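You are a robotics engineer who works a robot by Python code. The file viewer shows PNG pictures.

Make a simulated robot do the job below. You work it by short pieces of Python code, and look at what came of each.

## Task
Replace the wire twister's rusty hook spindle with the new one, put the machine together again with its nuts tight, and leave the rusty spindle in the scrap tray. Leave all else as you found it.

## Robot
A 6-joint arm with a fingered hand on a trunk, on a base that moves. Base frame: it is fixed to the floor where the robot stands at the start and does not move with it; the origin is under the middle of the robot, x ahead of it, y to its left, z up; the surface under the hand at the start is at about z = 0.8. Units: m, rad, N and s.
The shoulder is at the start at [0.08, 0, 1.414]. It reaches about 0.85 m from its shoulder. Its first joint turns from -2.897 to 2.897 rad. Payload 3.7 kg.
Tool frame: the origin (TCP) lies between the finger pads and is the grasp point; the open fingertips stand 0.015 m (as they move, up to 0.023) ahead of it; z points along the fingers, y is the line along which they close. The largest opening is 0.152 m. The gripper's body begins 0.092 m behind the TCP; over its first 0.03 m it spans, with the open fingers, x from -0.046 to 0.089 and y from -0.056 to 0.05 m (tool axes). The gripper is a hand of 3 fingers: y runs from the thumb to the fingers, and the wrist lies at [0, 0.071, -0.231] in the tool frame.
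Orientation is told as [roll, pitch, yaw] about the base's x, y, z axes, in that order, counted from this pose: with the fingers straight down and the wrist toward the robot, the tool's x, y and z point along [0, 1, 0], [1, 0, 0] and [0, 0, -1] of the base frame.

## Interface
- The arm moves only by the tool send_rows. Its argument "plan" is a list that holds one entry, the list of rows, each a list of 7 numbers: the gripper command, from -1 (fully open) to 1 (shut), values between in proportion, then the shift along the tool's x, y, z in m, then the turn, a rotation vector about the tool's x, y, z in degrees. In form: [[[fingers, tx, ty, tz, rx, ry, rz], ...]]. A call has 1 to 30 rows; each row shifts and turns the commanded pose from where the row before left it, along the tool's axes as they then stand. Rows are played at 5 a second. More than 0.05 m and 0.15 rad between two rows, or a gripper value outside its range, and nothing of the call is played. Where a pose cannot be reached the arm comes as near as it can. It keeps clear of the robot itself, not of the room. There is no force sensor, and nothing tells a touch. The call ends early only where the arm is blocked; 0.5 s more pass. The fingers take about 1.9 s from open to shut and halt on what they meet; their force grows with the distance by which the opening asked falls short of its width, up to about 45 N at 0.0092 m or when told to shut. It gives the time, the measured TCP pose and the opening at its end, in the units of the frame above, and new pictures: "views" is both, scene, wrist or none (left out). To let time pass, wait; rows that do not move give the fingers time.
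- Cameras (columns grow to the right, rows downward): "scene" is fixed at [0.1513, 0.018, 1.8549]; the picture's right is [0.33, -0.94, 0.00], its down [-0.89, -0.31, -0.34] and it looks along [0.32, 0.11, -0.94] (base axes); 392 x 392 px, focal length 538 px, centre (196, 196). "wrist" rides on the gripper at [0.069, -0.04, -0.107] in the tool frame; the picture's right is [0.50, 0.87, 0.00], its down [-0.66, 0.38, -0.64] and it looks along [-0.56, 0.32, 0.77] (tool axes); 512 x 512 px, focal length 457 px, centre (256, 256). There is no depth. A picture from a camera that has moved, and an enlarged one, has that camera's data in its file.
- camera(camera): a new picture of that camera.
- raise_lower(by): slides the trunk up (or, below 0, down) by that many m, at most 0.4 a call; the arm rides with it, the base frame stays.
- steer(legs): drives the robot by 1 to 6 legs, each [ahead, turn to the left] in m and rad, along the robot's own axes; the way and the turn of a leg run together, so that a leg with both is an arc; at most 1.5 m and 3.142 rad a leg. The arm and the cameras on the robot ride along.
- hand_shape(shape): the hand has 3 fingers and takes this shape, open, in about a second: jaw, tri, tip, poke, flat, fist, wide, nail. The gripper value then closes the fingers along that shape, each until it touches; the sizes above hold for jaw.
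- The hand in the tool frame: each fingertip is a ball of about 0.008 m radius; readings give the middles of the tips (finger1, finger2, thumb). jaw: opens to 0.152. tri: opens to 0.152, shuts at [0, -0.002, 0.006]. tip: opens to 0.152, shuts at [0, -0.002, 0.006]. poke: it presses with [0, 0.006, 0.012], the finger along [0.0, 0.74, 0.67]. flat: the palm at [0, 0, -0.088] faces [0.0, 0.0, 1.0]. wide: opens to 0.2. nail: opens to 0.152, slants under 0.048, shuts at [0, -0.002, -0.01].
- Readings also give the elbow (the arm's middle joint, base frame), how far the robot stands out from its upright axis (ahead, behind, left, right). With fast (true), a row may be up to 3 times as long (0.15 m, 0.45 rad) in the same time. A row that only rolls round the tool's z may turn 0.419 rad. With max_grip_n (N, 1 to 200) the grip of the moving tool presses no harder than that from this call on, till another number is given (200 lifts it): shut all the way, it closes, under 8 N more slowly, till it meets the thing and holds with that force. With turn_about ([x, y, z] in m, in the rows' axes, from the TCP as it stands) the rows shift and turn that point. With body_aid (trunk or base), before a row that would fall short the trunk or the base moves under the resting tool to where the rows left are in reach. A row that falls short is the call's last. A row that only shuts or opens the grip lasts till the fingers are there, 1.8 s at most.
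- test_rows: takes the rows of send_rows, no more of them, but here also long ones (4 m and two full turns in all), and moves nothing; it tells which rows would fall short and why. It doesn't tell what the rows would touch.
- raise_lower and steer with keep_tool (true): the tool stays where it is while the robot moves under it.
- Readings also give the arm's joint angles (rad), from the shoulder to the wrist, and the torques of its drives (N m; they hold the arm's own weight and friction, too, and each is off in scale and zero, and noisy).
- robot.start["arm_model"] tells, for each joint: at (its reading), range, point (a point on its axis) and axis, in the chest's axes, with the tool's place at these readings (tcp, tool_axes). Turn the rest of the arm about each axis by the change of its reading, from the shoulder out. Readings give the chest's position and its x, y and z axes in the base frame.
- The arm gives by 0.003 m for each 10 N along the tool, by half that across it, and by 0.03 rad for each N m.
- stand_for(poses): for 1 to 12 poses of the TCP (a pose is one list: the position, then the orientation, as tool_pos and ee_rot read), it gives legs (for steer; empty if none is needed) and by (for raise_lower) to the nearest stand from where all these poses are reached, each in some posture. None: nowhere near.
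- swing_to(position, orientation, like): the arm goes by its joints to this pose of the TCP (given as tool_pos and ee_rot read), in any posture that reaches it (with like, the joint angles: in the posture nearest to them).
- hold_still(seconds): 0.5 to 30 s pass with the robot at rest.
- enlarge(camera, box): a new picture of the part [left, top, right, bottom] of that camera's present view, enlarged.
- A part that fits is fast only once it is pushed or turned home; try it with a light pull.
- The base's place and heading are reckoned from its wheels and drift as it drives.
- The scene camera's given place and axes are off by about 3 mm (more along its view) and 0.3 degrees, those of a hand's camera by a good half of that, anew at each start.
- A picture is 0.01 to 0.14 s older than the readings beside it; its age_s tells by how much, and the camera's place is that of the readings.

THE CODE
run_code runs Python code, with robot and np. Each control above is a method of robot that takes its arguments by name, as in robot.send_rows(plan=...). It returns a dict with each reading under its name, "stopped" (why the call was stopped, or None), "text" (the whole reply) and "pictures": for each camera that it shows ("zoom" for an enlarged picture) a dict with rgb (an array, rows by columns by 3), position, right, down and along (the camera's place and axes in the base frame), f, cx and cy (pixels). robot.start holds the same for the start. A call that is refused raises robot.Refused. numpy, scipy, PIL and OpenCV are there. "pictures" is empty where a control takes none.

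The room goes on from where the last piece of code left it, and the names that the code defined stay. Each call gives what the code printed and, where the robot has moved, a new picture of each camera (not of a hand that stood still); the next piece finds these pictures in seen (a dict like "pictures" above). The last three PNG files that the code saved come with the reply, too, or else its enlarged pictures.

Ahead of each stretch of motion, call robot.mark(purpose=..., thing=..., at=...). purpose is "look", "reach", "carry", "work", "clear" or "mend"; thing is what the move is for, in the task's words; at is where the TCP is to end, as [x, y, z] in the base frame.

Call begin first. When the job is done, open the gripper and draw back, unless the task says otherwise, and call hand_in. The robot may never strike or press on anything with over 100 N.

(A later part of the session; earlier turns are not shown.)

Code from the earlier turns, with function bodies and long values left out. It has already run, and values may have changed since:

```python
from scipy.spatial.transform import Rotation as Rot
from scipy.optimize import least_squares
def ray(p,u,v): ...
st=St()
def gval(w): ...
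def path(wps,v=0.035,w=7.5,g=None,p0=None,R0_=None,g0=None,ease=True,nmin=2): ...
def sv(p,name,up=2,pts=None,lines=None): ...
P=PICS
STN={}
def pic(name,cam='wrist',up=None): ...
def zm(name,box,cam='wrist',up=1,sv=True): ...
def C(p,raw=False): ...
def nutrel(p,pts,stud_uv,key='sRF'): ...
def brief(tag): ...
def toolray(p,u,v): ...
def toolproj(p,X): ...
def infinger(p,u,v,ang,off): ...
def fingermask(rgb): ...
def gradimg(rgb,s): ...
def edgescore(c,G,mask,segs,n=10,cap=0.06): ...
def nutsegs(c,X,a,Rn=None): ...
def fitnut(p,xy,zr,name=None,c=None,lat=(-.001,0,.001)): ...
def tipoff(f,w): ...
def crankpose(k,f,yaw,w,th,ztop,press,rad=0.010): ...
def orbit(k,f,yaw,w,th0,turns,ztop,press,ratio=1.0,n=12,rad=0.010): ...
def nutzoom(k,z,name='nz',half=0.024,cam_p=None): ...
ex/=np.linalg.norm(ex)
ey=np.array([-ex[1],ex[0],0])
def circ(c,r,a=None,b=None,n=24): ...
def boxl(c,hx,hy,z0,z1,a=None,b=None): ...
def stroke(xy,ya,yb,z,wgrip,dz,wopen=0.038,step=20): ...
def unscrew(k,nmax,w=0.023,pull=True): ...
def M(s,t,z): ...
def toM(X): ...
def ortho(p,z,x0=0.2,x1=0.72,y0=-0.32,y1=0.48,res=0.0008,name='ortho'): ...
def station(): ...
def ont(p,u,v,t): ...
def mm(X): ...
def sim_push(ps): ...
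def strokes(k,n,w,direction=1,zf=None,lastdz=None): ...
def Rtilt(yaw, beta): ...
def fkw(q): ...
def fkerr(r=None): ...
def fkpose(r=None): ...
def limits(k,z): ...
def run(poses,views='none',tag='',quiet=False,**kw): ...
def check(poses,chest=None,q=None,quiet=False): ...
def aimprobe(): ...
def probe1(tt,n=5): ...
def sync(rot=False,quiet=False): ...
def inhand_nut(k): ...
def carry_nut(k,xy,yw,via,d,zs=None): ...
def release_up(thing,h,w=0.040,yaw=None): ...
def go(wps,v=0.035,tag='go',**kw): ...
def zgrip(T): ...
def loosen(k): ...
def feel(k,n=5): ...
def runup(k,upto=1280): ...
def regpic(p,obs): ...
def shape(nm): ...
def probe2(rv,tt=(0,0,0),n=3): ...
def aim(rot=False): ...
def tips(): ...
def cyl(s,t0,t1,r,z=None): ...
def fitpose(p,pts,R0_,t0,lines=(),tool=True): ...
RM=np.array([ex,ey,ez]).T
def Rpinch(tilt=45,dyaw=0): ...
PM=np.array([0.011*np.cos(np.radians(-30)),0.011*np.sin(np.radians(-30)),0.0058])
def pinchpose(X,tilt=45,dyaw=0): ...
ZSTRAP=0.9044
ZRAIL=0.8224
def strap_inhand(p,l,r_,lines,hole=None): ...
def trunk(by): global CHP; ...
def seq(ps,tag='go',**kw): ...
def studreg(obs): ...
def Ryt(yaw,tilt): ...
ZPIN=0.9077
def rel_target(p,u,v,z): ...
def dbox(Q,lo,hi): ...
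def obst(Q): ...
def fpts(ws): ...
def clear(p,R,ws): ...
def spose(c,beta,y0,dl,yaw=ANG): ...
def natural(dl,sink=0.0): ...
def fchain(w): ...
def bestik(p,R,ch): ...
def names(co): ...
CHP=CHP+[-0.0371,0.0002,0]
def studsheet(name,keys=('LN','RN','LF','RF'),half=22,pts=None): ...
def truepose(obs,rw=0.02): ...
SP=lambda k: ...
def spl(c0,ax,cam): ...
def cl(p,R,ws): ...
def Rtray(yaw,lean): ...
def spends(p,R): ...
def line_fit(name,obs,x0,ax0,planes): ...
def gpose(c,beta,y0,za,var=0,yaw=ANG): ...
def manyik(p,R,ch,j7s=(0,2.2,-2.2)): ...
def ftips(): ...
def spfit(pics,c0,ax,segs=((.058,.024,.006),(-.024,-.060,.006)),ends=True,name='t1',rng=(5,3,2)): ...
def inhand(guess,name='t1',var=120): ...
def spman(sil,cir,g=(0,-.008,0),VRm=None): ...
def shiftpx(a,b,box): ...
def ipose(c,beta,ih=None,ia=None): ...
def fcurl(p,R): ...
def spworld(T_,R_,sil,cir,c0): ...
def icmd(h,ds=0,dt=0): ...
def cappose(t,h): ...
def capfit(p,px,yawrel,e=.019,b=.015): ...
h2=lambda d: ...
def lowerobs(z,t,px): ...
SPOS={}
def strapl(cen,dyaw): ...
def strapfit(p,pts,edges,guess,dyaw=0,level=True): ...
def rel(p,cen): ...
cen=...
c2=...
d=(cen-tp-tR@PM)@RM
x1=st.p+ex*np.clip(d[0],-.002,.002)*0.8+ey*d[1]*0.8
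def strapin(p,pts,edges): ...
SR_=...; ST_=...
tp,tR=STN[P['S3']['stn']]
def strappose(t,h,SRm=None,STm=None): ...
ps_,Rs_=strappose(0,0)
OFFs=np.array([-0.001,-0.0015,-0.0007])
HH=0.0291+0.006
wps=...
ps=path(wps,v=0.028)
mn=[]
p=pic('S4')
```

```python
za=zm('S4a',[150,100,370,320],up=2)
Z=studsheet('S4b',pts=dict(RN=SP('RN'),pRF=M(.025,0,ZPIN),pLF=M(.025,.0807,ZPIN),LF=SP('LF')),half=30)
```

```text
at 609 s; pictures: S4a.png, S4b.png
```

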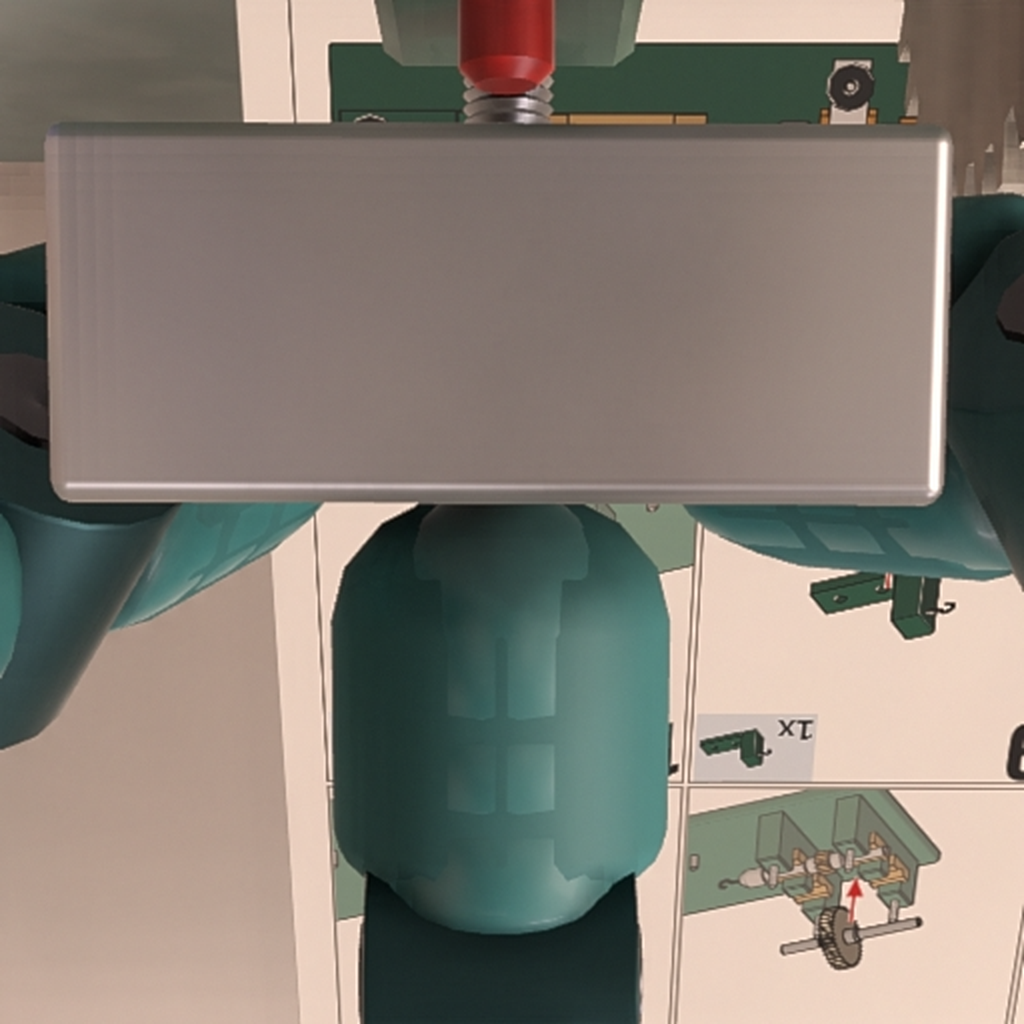

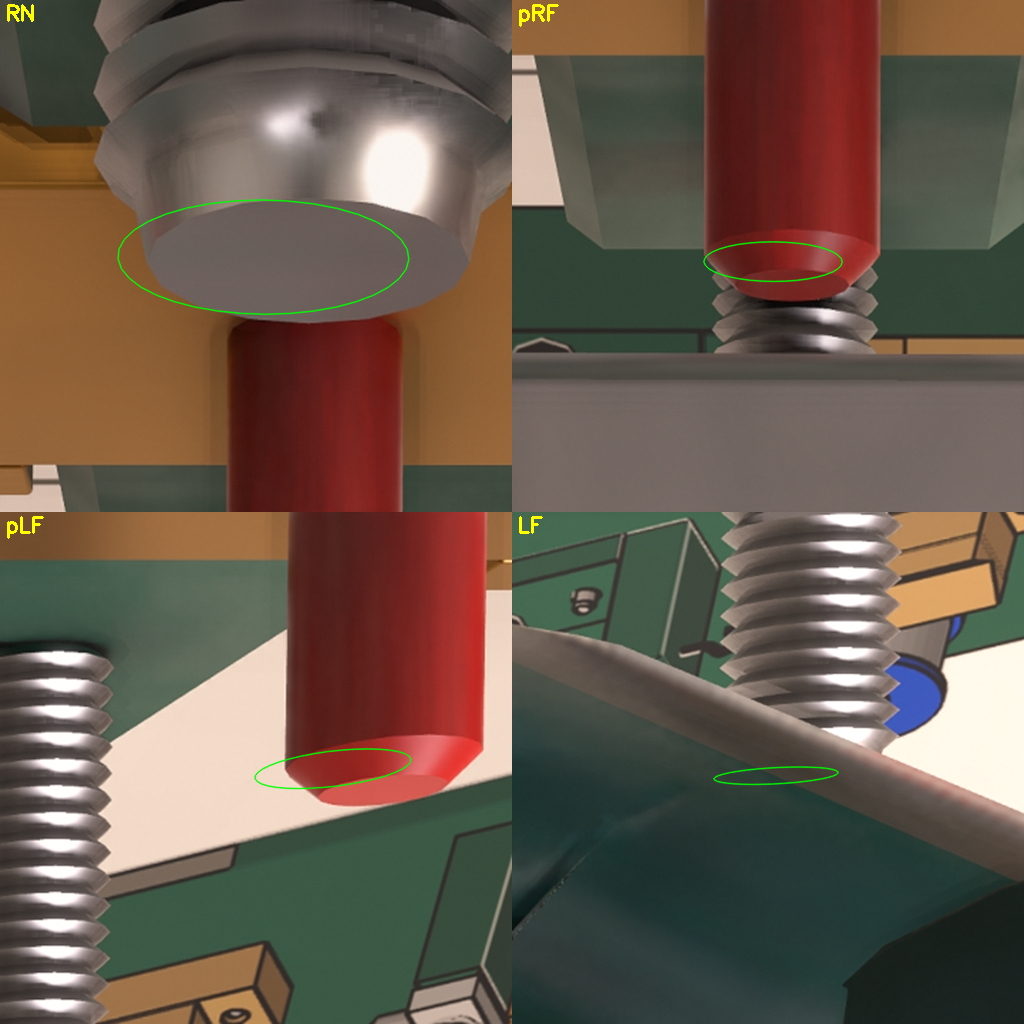

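```python
Tt,Rt=truepose([(Z['RN'],SP('RN'),311,262),(Z['pRF'],M(.025,0,ZPIN),282,285),(Z['pLF'],M(.025,.0807,ZPIN),384,277)],rw=0.1)
def strapworld(T_,R_,pts,t0):
    Rys=[]
    for pp,X,u,v in pts:
        if pp['cam']=='scene': o,d=ray(C(pp),u/2,v/2)
        else: o,d=toolray(pp,u/2,v/2);o=T_+R_@o;d=R_@d
        Rys.append((o,d/np.linalg.norm(d),np.array(X)))
    def f(x):
        R=RM@Rot.from_rotvec(x[3:]).as_matrix();return np.concatenate([np.cross(x[:3]+R@X-o,d)*1000 for o,d,X in Rys])
    s=least_squares(f,np.r_[M(0,t0,.94),0,0,0],x_scale=[.001]*3+[.01]*3);R=RM@Rot.from_rotvec(s.x[3:]).as_matrix()
    print('res',np.abs(s.fun).max().round(2),'centre',mm(s.x[:3]),'rot',np.degrees(s.x[3:]).round(2),'hole bottoms',[mm(s.x[:3]+R@[a,0,-.01]) for a in(-.058,.058)]);return s.x[:3],R
zs=P['S4s']
cen,Rs=strapworld(Tt,Rt,[(za,(-.075,-.012,-.01),46,122),(za,(-.075,.012,-.01),952,125),(za,(-.075,-.012,0),50,502),(za,(-.075,.012,0),946,506),(zs,(.075,.012,0),392,163),(zs,(.075,-.012,0),538,199),(zs,(.058,0,0),443,275),(zs,(.025,0,0),394,467)],0)
SR2=Rt.T@Rs;ST2=Rt.T@(cen-Tt);Rw=Rpinch();print('in hand',((Rw@(ST2-PM))@RM*1000).round(1),np.degrees(Rot.from_matrix(RM.T@Rw@SR2).as_rotvec()).round(1))
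```

```text
true-aim (s,t,z) mm [ 0.2 -1.9 -0.4] rot deg [ 0.16  0.18 -0.03] true-stn [ 2.5 -0.9 -1.4] res 0.32
res 0.29 centre [  0.9  -0.  939.8] rot [0.03 5.31 0.01] hole bottoms [array([-57.8,  -0.1, 935.2]), array([ 57.7,  -0. , 924.5])]
in hand [3.1 0.2 5.2] [ 0.1 11.5  0.5]
at 609 s; pictures: none, as the robot has not moved
```

```python
OFF=Tt-st.p;DR=Rt@st.R.T
def scmd(t,zbot,pitch,ds=0,dt=0):
    """aim for the strap's bottom centre at zbot with the pitch given"""
    Rs=RM@Rot.from_rotvec([0,np.radians(pitch),0]).as_matrix();R=Rs@SR2.T
    cen=M(ds,t+dt,zbot)+Rs@[0,0,.01];return cen-R@ST2-OFF,DR.T@R
ps=[scmd(0,z,pt,-.0002,-.0002)+(st.g,) for z,pt in((.9275,4.3),(.9240,2.9),(.9205,1.8),(.9175,1.3),(.9160,1.2))]
seq(ps,'down');sync(True)
p=pic('S5');sv(p,'t1',2);z=zm('S5s',[190,210,260,280],'scene',up=2)
```

```text
check: n 5 worst 0.0 margin 0.444 max dq 0.04 end q [-0.43 -0.24  0.    1.99 -0.75 -1.47 -0.43]
down t 610.8 fk [-2.3 -1.6  2. ] [ 0.1  0.1 -0. ] rd [ 0.2 -2.3 -0.8] gap 0.0217 tq [-0.23, 3.49, -0.17, 5.34, -0.61, 0.45, 0.0] ch 1.4186
   sync [ 0.  -0.1  0.1] [-0.04  0.   -0.  ]
at 611 s; pictures: scene, wrist, t1.png, S5s.png
```

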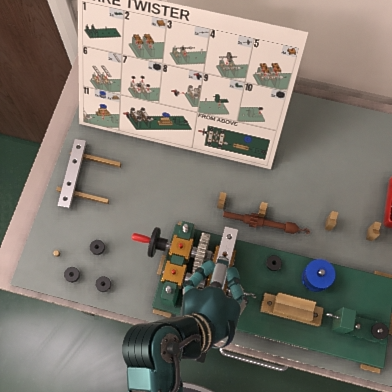

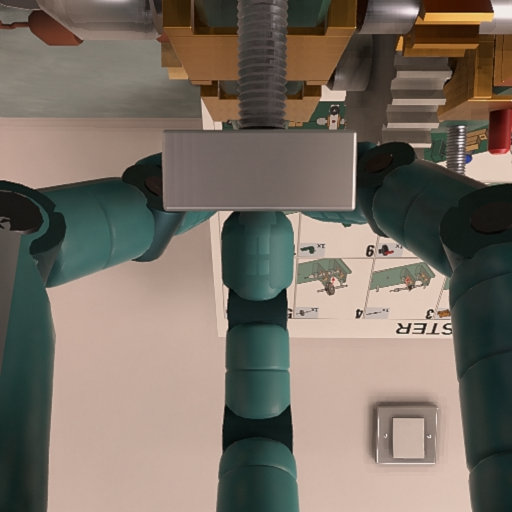

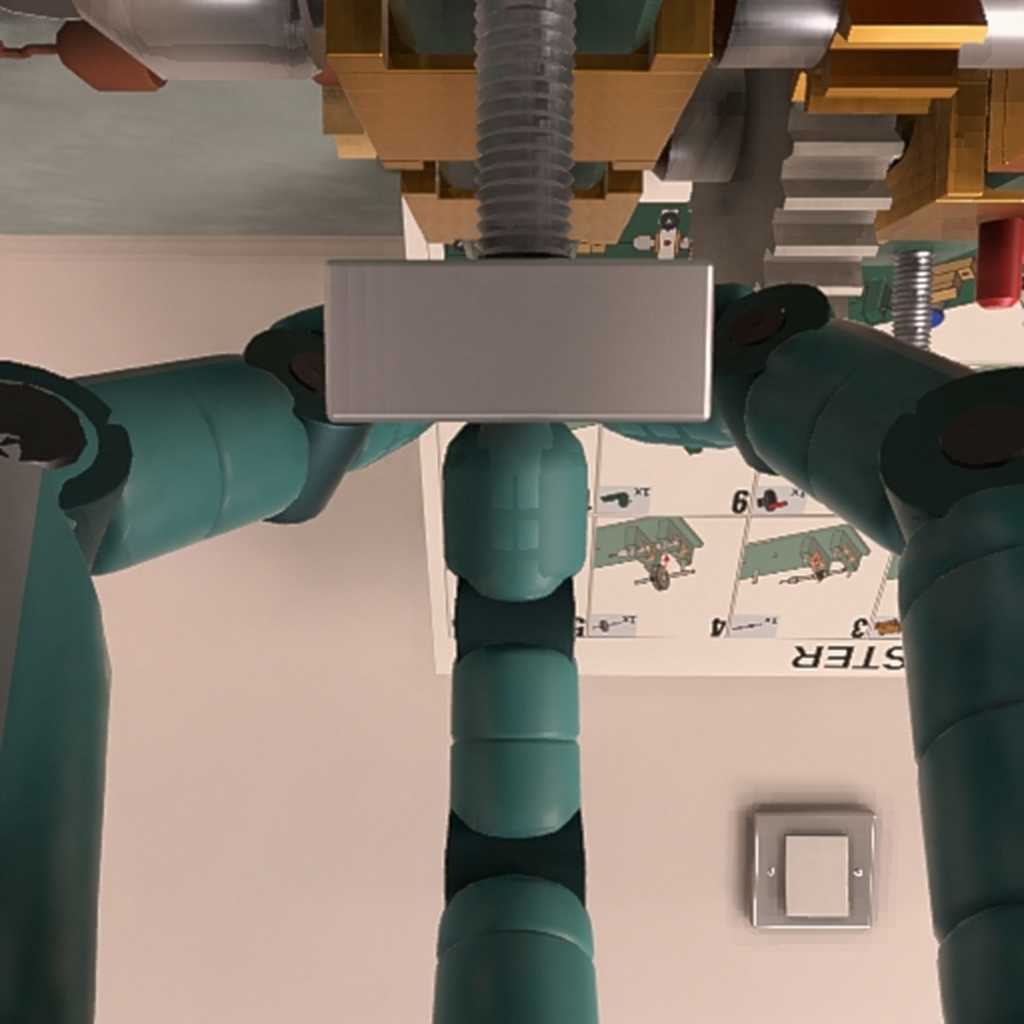

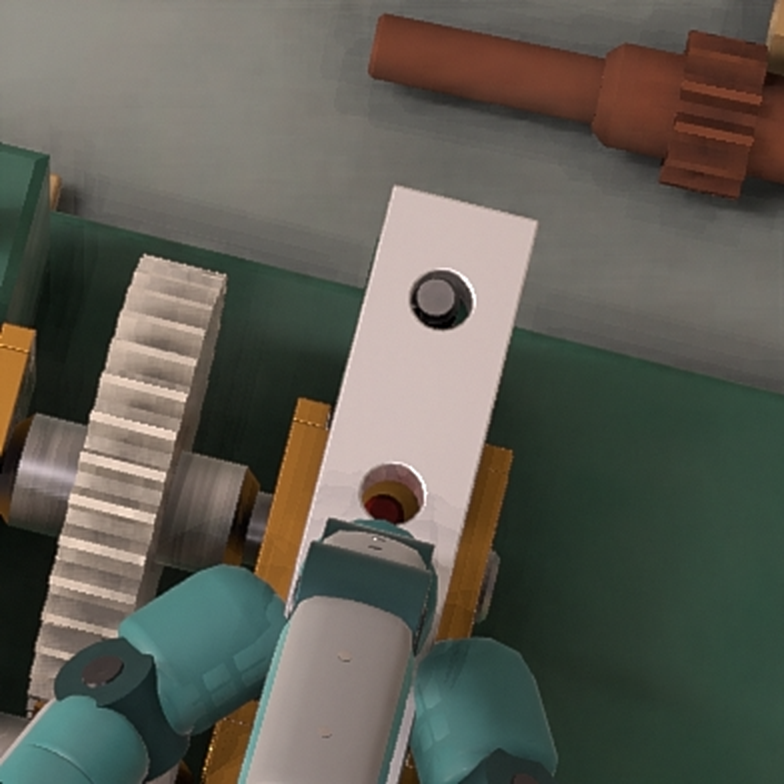

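```python
ps=[scmd(0,z,pt,.0003,.0003)+(st.g,) for z,pt in((.9130,1.0),(.9085,0.8),(.9040,0.6),(.9000,0.5),(.8970,0.5),(.8955,0.5))]
seq(ps,'down');ftips()
p=pic('S6');sv(p,'t1',2);z=zm('S6s',[190,210,260,280],'scene',up=2)
```

```text
check: n 6 worst 0.0 margin 0.547 max dq 0.03 end q [-0.43 -0.25  0.    1.91 -0.77 -1.4  -0.36]
down t 612.5 fk [-3.  -1.6  1.5] [ 0.2  0.4 -0.1] rd [-1.6 -2.2 -0.5] gap 0.022 tq [-0.29, 2.36, -0.87, 3.7, -0.26, 0.12, -0.24] ch 1.4185
   rho [18.8  2.5 19.6] z [5.1 0.4 4.8] ang [ 32. 159. -90.]
at 613 s; pictures: scene, wrist, t1.png, S6s.png
```

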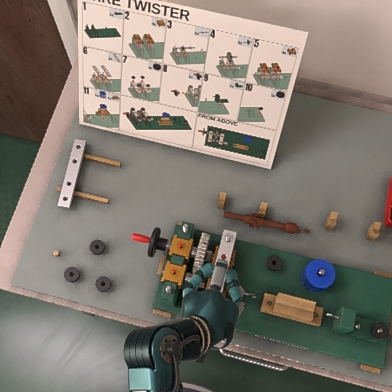

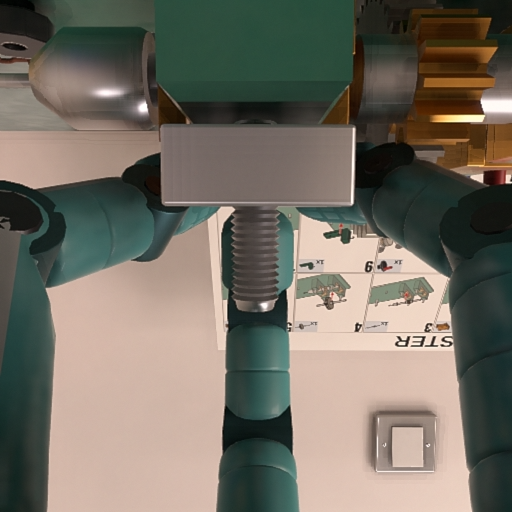

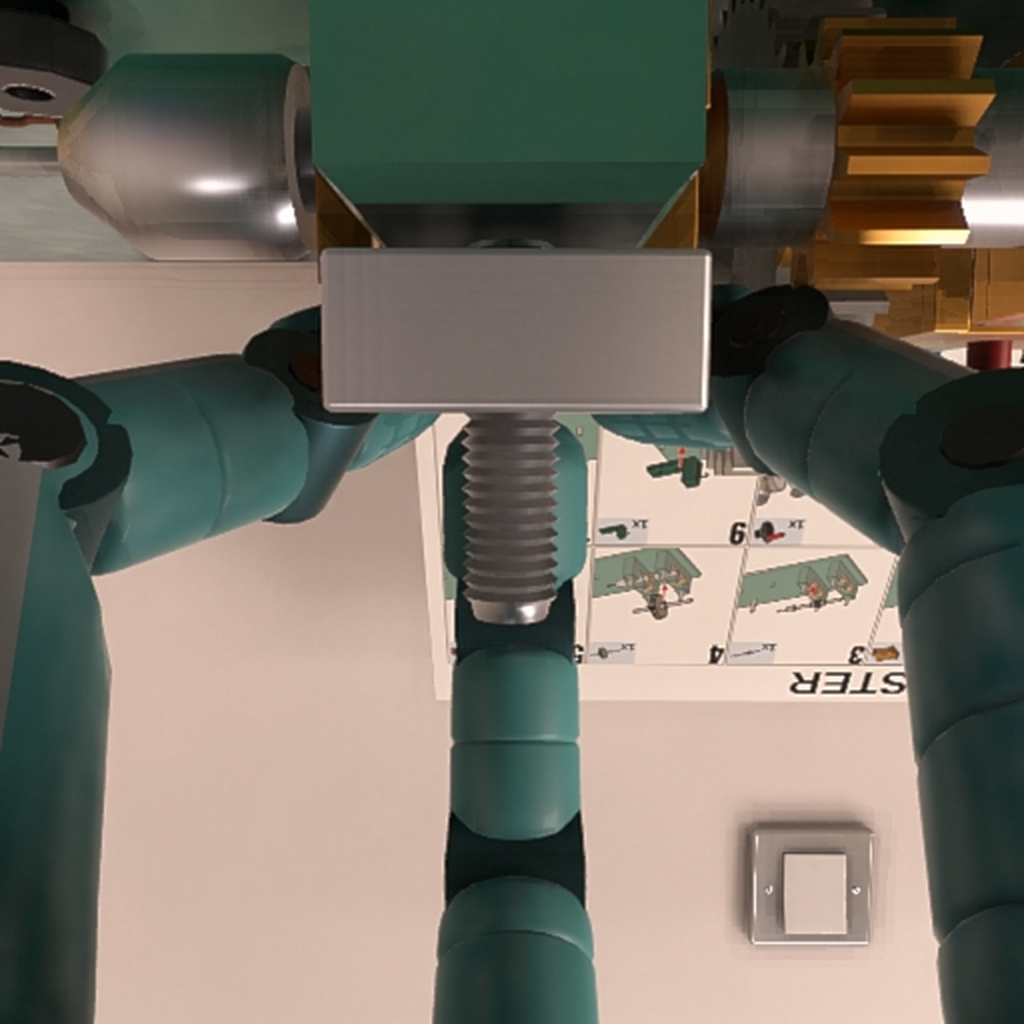

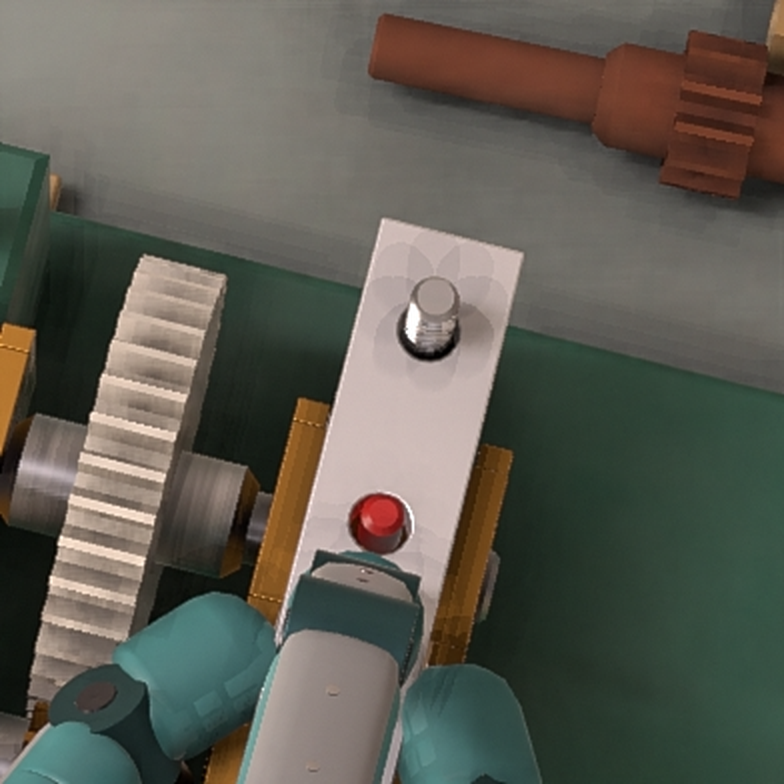

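```python
sync(True);x0=st.p.copy()
robot.mark(purpose='clear',thing='right strap',at=list(x0+[0,0,.04]))
psa=[(x0+[0,0,.0015],st.R,gval(0.034))]
psa+=path([(x0+[0,0,.012],None),(x0+[0,0,.042],Rpinch(52))],p0=psa[-1][0],g0=psa[-1][2],v=0.014,ease=False)
DT=-0.14;dy=SPOS['L'][1];Xs=np.array([*SPOS['L'][0][:2],ZRAIL+0.0075])
ph,Rh=pinchpose(Xs+[0.004,0.001,0.026-DT],45,dy)
psb=path([(M(.03,.09,.985),Rpinch(49,1),gval(0.038)),(M(.10,.25,1.0),Rpinch(46,4)),(ph,Rh)],p0=psa[-1][0],R0_=psa[-1][1],g0=psa[-1][2],v=0.036)
w_,m_,qq=check(psa+psb);print([float(min(clear(p,R,(.036,)*3).values())) for p,R,g in psa+psb])
assert check([pinchpose(Xs+[0.004,0.001,0],45,dy)+(0,)],chest=CHP+[0,0,DT],q=qq)[0]<3e-4
seq(psa,'up')
robot.mark(purpose='reach',thing='left strap',at=list(pinchpose(Xs,45,dy)[0]))
seq(psb,'go');trunk(DT);sync(True);tips()
p=pic('S7');sv(p,'t1',2);z=zm('SM19',[150,215,270,335],'scene',up=2)
```

```text
sync [-0.1  0.1 -0.2] [-0.    0.02  0.07]
  check: n 16 worst 0.0 margin 0.066 max dq 0.26 end q [-0.9   0.89  0.    0.68 -0.68 -1.7  -0.13]
[-6.2, -0.8, 8.2, 19.7, 23.0, 33.8, 40.9, 44.5, 54.0, 72.4, 95.7, 121.7, 148.1, 167.2, 169.8, 171.0]
  check: n 1 worst 0.0 margin 0.428 max dq 0.2 end q [-0.9   0.94  0.    0.48 -0.68 -1.58 -0.03]
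  check: n 4 worst 0.0 margin 0.416 max dq 0.08 end q [-0.41 -0.21  0.    2.08 -0.72 -1.59 -0.57]
up t 613.8 fk [-1.7 -2.4  1.3] [-0.   0.2 -0.1] rd [-0.2 -2.1 -0.8] gap 0.0331 tq [0.21, 3.92, -0.03, 5.26, -0.65, 0.52, 0.02] ch 1.4193
  check: n 12 worst 0.0 margin 0.066 max dq 0.26 end q [-0.9   0.89  0.    0.68 -0.68 -1.7  -0.13]
go t 616.7 fk [-1.7 -1.2  1.2] [-0.3 -0.2 -0.5] rd [ 0.6 -1.3 -1.3] gap 0.0378 tq [-0.23, 15.55, -0.59, 4.54, -0.5, 0.11, -0.03] ch 1.4193
trunk t 618.8 fk [-2.3 -1.   1.3] [-0.3 -0.1 -0.2] rd [-1.  -1.4  0.3] gap 0.0378 tq [-0.06, 16.07, -0.9, 3.99, -0.57, 0.24, 0.11] ch 1.2782
   sync [ 0.3 -0.2 -0.7] [-0.04  0.02 -0.09]
   tips rho [26.4 27.9 27. ] ang [ 30. 150. -90.] z [6.2 6.  6. ]
at 619 s; pictures: scene, wrist, t1.png, SM19.png
```

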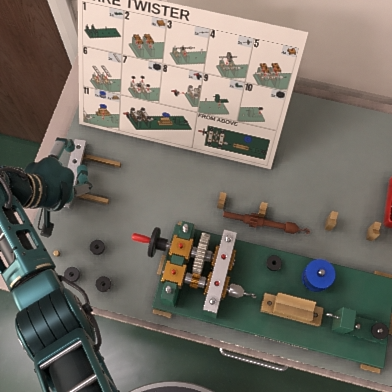

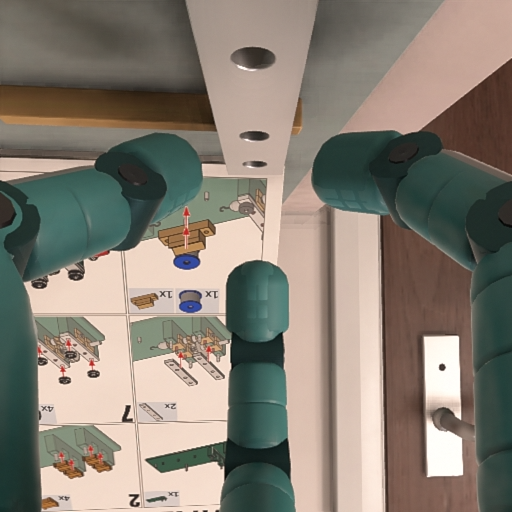

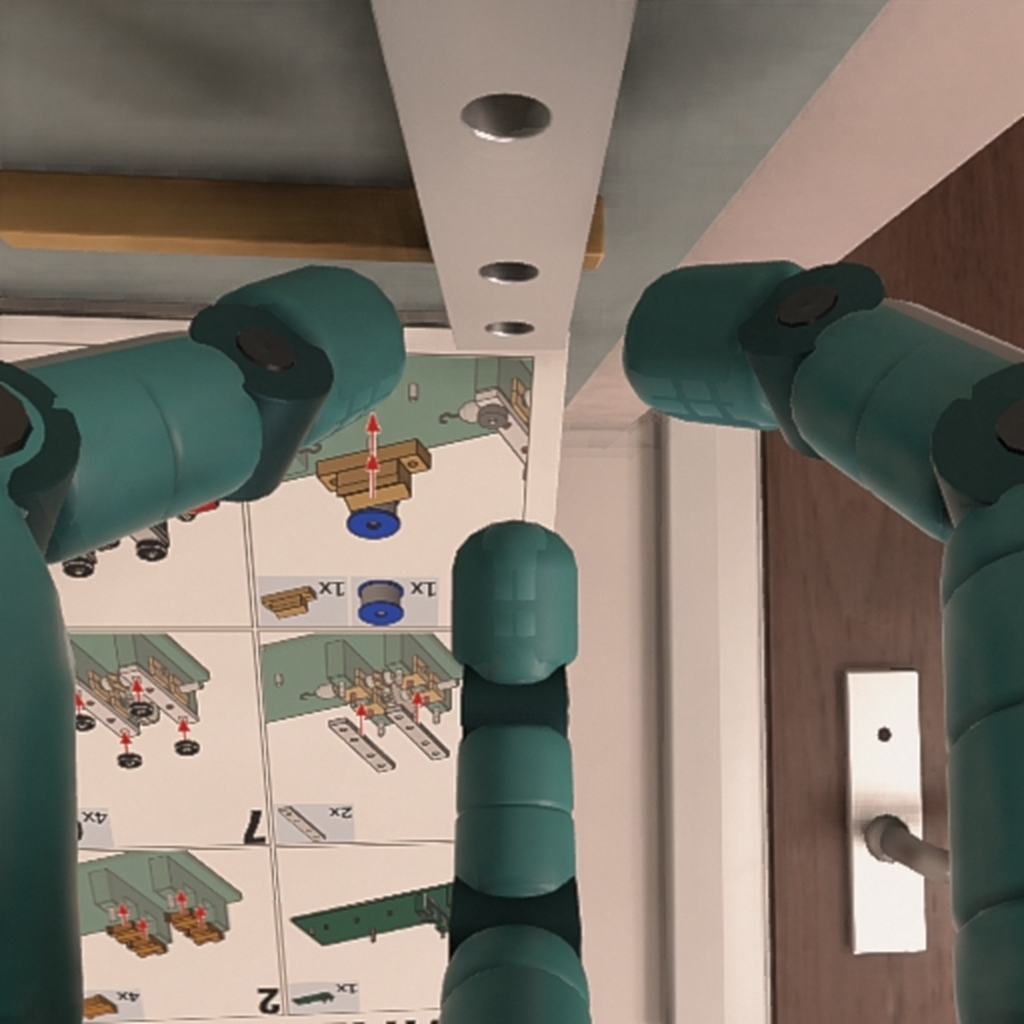

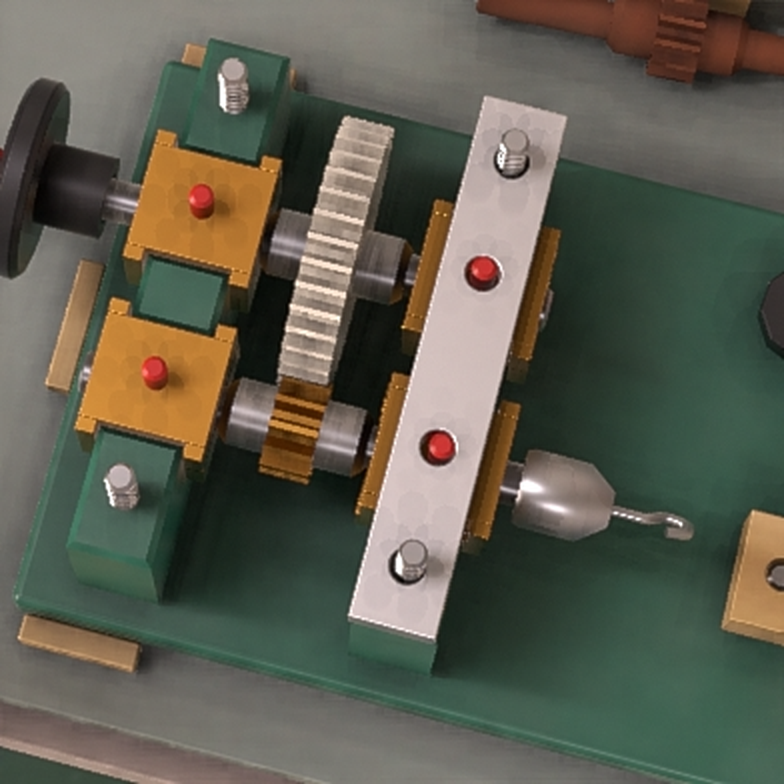

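```python
cen,Rs=strapfit(P['S7'],[(-.025,0,506,117),(.025,0,508,271),(.058,0,509,328),(.075,-.012,456,349),(.075,.012,566,350)],[(-.012,371,0),(.012,636,0)],SPOS['L'][0],dyaw=dy);rel(P['S7'],cen)
tp,tR=STN[P['S7']['stn']];d=cen+Rs@[0.0028,0,-0.0034]-tp-tR@PM;print(d)
x1=st.p+d+[0,0,0.0004]
go([(x1+[0,0,.009],st.R),(x1,st.R)],v=0.011);sync()
p=pic('S8');sv(p,'t1',2)
```

```text
res 0.78 centre [134.7 343.  834.3] dyaw,roll,pitch [ 5.74  0.   -0.  ]
   strap top centre from pinch (s,t,z) [ -3.2  -1.6 -22.3]
[-0.0003 -0.0013 -0.0257]
  check: n 4 worst 0.0 margin 0.324 max dq 0.07 end q [-0.9   0.93  0.    0.5  -0.68 -1.59 -0.04]
go t 620.1 fk [-3.6 -0.8  1.4] [-0.1 -0.1 -0.1] rd [-1.9 -2.   0.9] gap 0.0378 tq [-0.46, 15.68, -0.38, 4.26, -0.5, 0.06, -0.08] ch 1.2782
   sync [ 0.   0.  -0.1]
at 620 s; pictures: scene, wrist, t1.png
```

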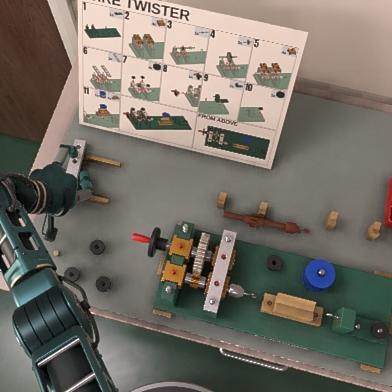

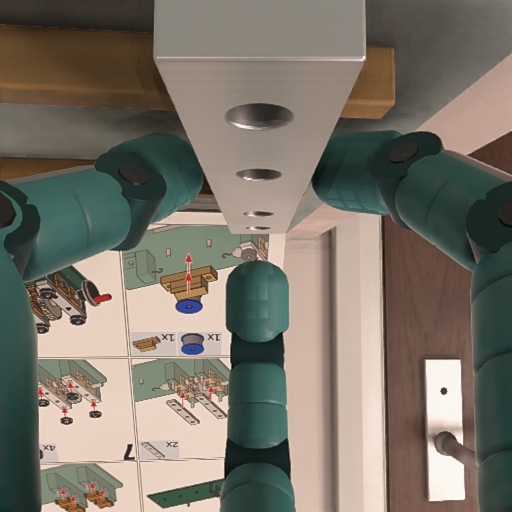

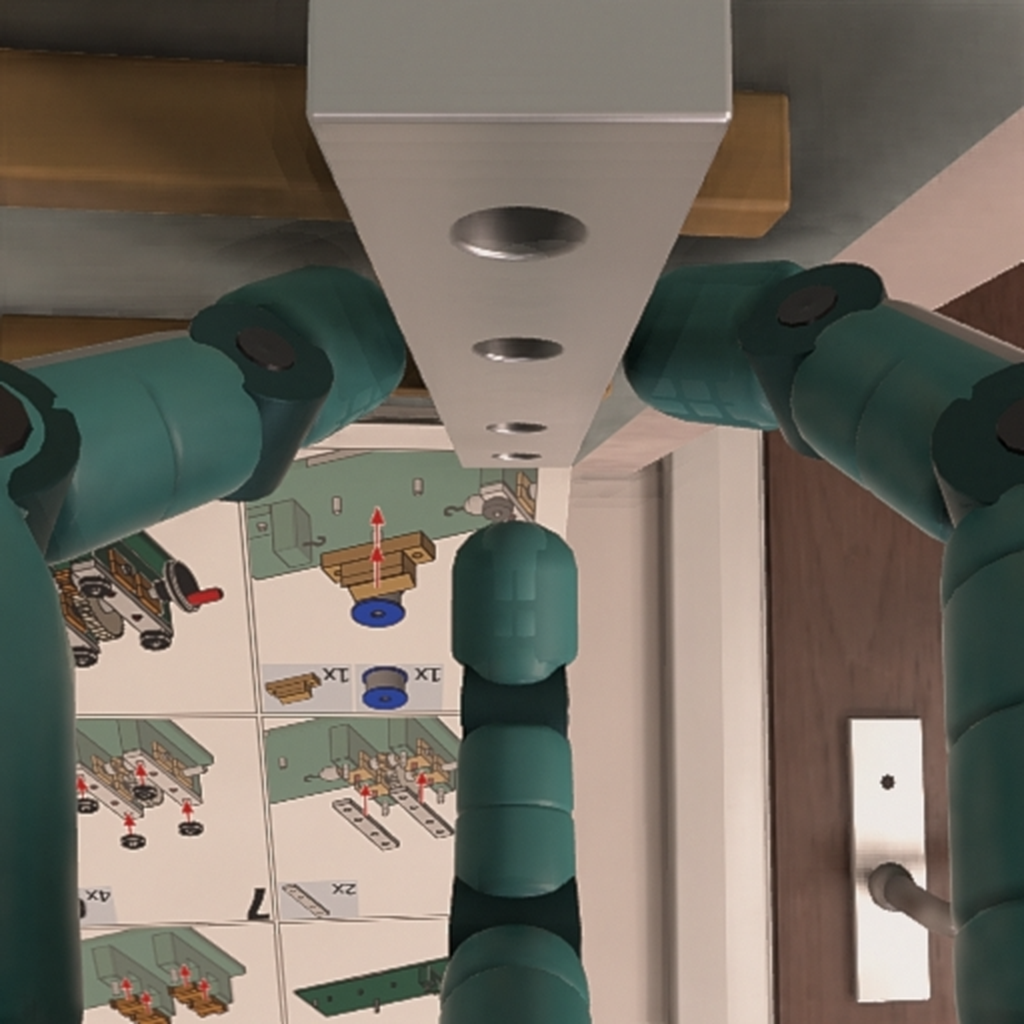

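```python
cen,Rs=strapfit(P['S8'],[(-.075,-.012,308,117),(-.075,.012,732,118),(-.058,0,519,233),(-.025,0,518,349),(.025,0,516,428),(.075,-.012,462,467),(.075,.012,572,467)],[],SPOS['L'][0],dyaw=dy);rel(P['S8'],cen)
x1=st.p+ex*0.0005
run([(x1,st.R,gval(0.030)),(x1,st.R,gval(0.014))],tag='grip',quiet=True,max_grip_n=16);brief('grip');ftips();sync()
robot.mark(purpose='carry',thing='left strap',at=list(pinchpose(M(0,.08,.900))[0]))
run(path([(st.p+[0,0,0.012],None)],v=0.006,ease=False),quiet=True);brief('lift');sync();tips()
p=pic('S9');sv(p,'t1',2)
```

```text
res 0.5 centre [134.1 343.3 834.8] dyaw,roll,pitch [5.75 0.01 0.09]
   strap top centre from pinch (s,t,z) [-2.6 -0.   4. ]
grip t 621.3 fk [-3.3 -1.9  1.6] [-0.2 -0.1 -0.3] rd [-2.4 -2.2  0.6] gap 0.0279 tq [-0.06, 16.7, -0.91, 4.95, -0.69, 0.09, 0.06] ch 1.2782
   rho [19.5  0.9 19.6] z [ 4.  -3.4  5.1] ang [ 31. 122. -93.]
   sync [-0.   0.  -0.1] 
lift t 622.2 fk [-2.  -2.1  1.6] [-0.1 -0.1 -0.3] rd [-0.6 -2.9 -0. ] gap 0.0277 tq [-0.75, 16.42, -0.07, 4.41, -0.7, 0.15, 0.06] ch 1.2782
   sync [-0.1  0.  -0.1] 
   tips rho [19.6  1.4 19.9] ang [ 30. 136. -90.] z [ 4.2 -4.   5.1]
at 622 s; pictures: scene, wrist, t1.png
```

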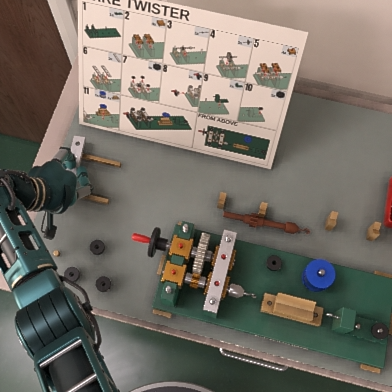

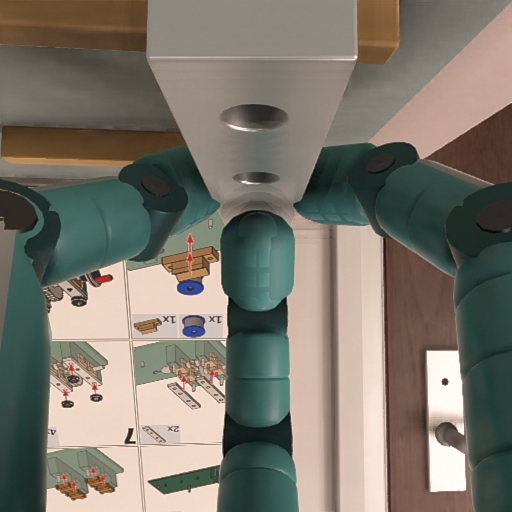

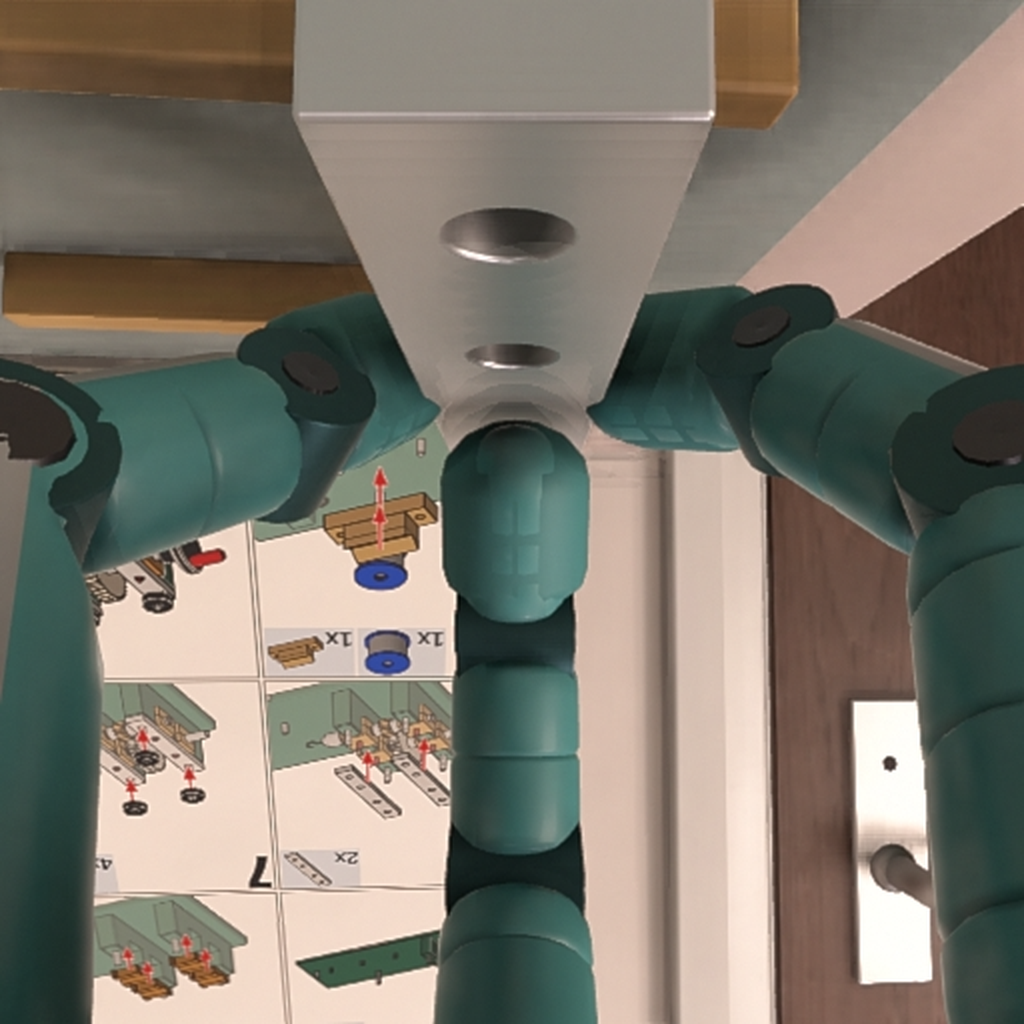

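```python
SR_,ST_=strapin(P['S9'],[(-.075,-.012,0,295,115),(-.075,.012,0,714,116),(-.058,0,0,509,235),(-.025,0,0,513,356)],[(-.012,420,390),(.012,608,385)])
ps_,Rs_=strappose(.080,0);print(mm(ps_),mm(ps_+Rs_@PM))
trunk(0.14);sync(True)
OFFs=np.array([0.0003,-0.0019,-0.0004]);HH=0.0291+0.007
wps=[(M(.08,.245,.985),Rs_),(ps_-OFFs+ey*.04+ex*.015+[0,0,.058],Rs_),(ps_-OFFs+[0,0,HH+.008],Rs_),(ps_-OFFs+[0,0,HH],Rs_,st.g,0.01)]
ps=path(wps,v=0.028);mn=[]
for p,R,g in ps:
    B=np.array([mm(p+R@(ST_+SR_@[a,b,-.01])) for a in np.linspace(-.075,.075,31) for b in (-.012,0,.012)]);mn.append(min(v.min() for v in obst(B).values()))
print(np.round(mn,1));assert min(mn)>4
seq(ps,'carry');sync(True);tips()
p=pic('S10');sv(p,'t1',2);z=zm('S10s',[150,200,220,270],'scene',up=2)
Z=studsheet('S10b',pts=dict(LN=SP('LN'),LF=SP('LF'),RF=SP('RF'),pLF=M(.025,.0807,ZPIN)),half=30)
```

```text
res 0.4 top centre from pinch (s,t,z) [-2.  -0.3  5.3] rot [ 0.3 -1.1  0.6]
[  5.8  80.2 910.9] [  1.9  80.2 899.1]
trunk t 624.6 fk [-2.5 -0.6  0.7] [-0.1 -0.2 -0.1] rd [ 0.9 -1.9 -2.5] gap 0.0276 tq [-0.09, 16.23, -0.72, 5.12, -0.72, 0.02, -0.01] ch 1.4178
   sync [ 0.3  0.  -0.3] [ 0.03 -0.01  0.02]
[161.9 160.7 159.2 157.5 151.6 130.  106.6  83.2  60.5  39.3  21.9  12.5   7.6]
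  row 6 short 0.0036 [-0.82  0.32  0.    1.63 -0.75 -2.01 -0.38]
  row 7 short 0.004 [-0.79  0.25  0.    1.73 -0.76 -2.01 -0.42]
  row 8 short 0.0011 [-0.76  0.18  0.    1.81 -0.76 -2.01 -0.45]
  check: n 13 worst 0.004 margin 0.0 max dq 0.22 end q [-0.64 -0.01  0.    1.94 -0.73 -1.89 -0.5 ]
Traceback (most recent call last):
  File "code199", line 10, in <module>
    seq(ps,'carry');sync(True);tips()
    ~~~^^^^^^^^^^^^
  File "code89", line 9, in seq
    assert check(ps)[0]<5e-4
           ^^^^^^^^^^^^^^^^^
AssertionError
at 625 s; pictures: scene, wrist
```

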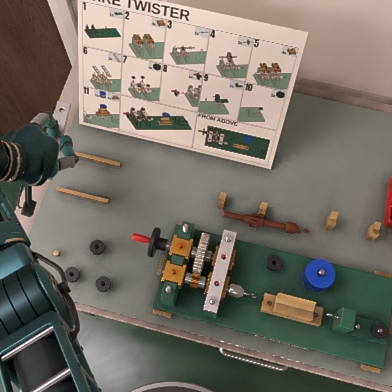

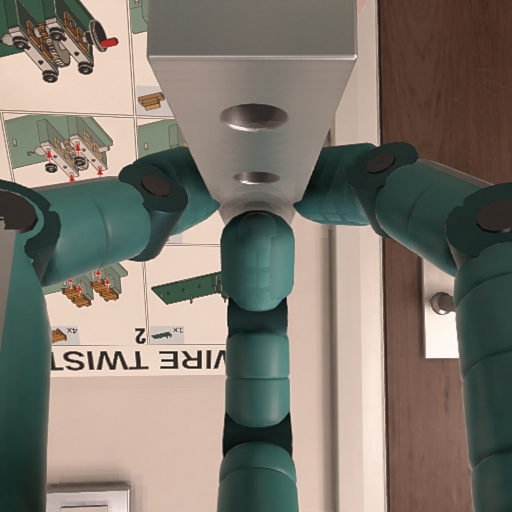

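```python
Rz=lambda a:Rot.from_rotvec([0,0,np.radians(a)]).as_matrix()
wps=[(M(.07,.235,.968),Rz(6)@Rs_),(ps_-OFFs+ey*.04+ex*.012+[0,0,.050],Rz(2)@Rs_),(ps_-OFFs+[0,0,HH+.007],Rs_),(ps_-OFFs+[0,0,HH],Rs_,st.g,0.01)]
ps=path(wps,v=0.028);mn=[]
for p,R,g in ps:
    B=np.array([mm(p+R@(ST_+SR_@[a,b,-.01])) for a in np.linspace(-.075,.075,31) for b in (-.012,0,.012)]);mn.append(min(v.min() for v in obst(B).values()))
print(np.round(mn,1));assert min(mn)>4
seq(ps,'carry');sync(True);tips()
p=pic('S10');sv(p,'t1',2);z=zm('S10s',[150,200,220,270],'scene',up=2)
Z=studsheet('S10b',pts=dict(LN=SP('LN'),LF=SP('LF'),RF=SP('RF'),pLF=M(.025,.0807,ZPIN)),half=30)
```

```text
[159.2 153.1 147.8 143.3 140.  121.2 101.9  80.5  56.7  35.3  18.7  12.8   7.6]
  check: n 13 worst 0.0 margin 0.05 max dq 0.22 end q [-0.64 -0.01  0.    1.94 -0.73 -1.89 -0.5 ]
carry t 627.7 fk [-1.3 -1.   1.4] [-0.1  0.1 -0.1] rd [-0.5 -0.8 -0.2] gap 0.0271 tq [0.51, 5.63, -0.2, 4.71, -0.63, 0.33, 0.09] ch 1.4177
   sync [ 0.1 -0.   0.1] [0.02 0.07 0.01]
   tips rho [19.7  1.3 20.1] ang [ 30. 126. -89.] z [ 5.3 -4.   5. ]
at 628 s; pictures: scene, wrist, t1.png, S10s.png, S10b.png
```

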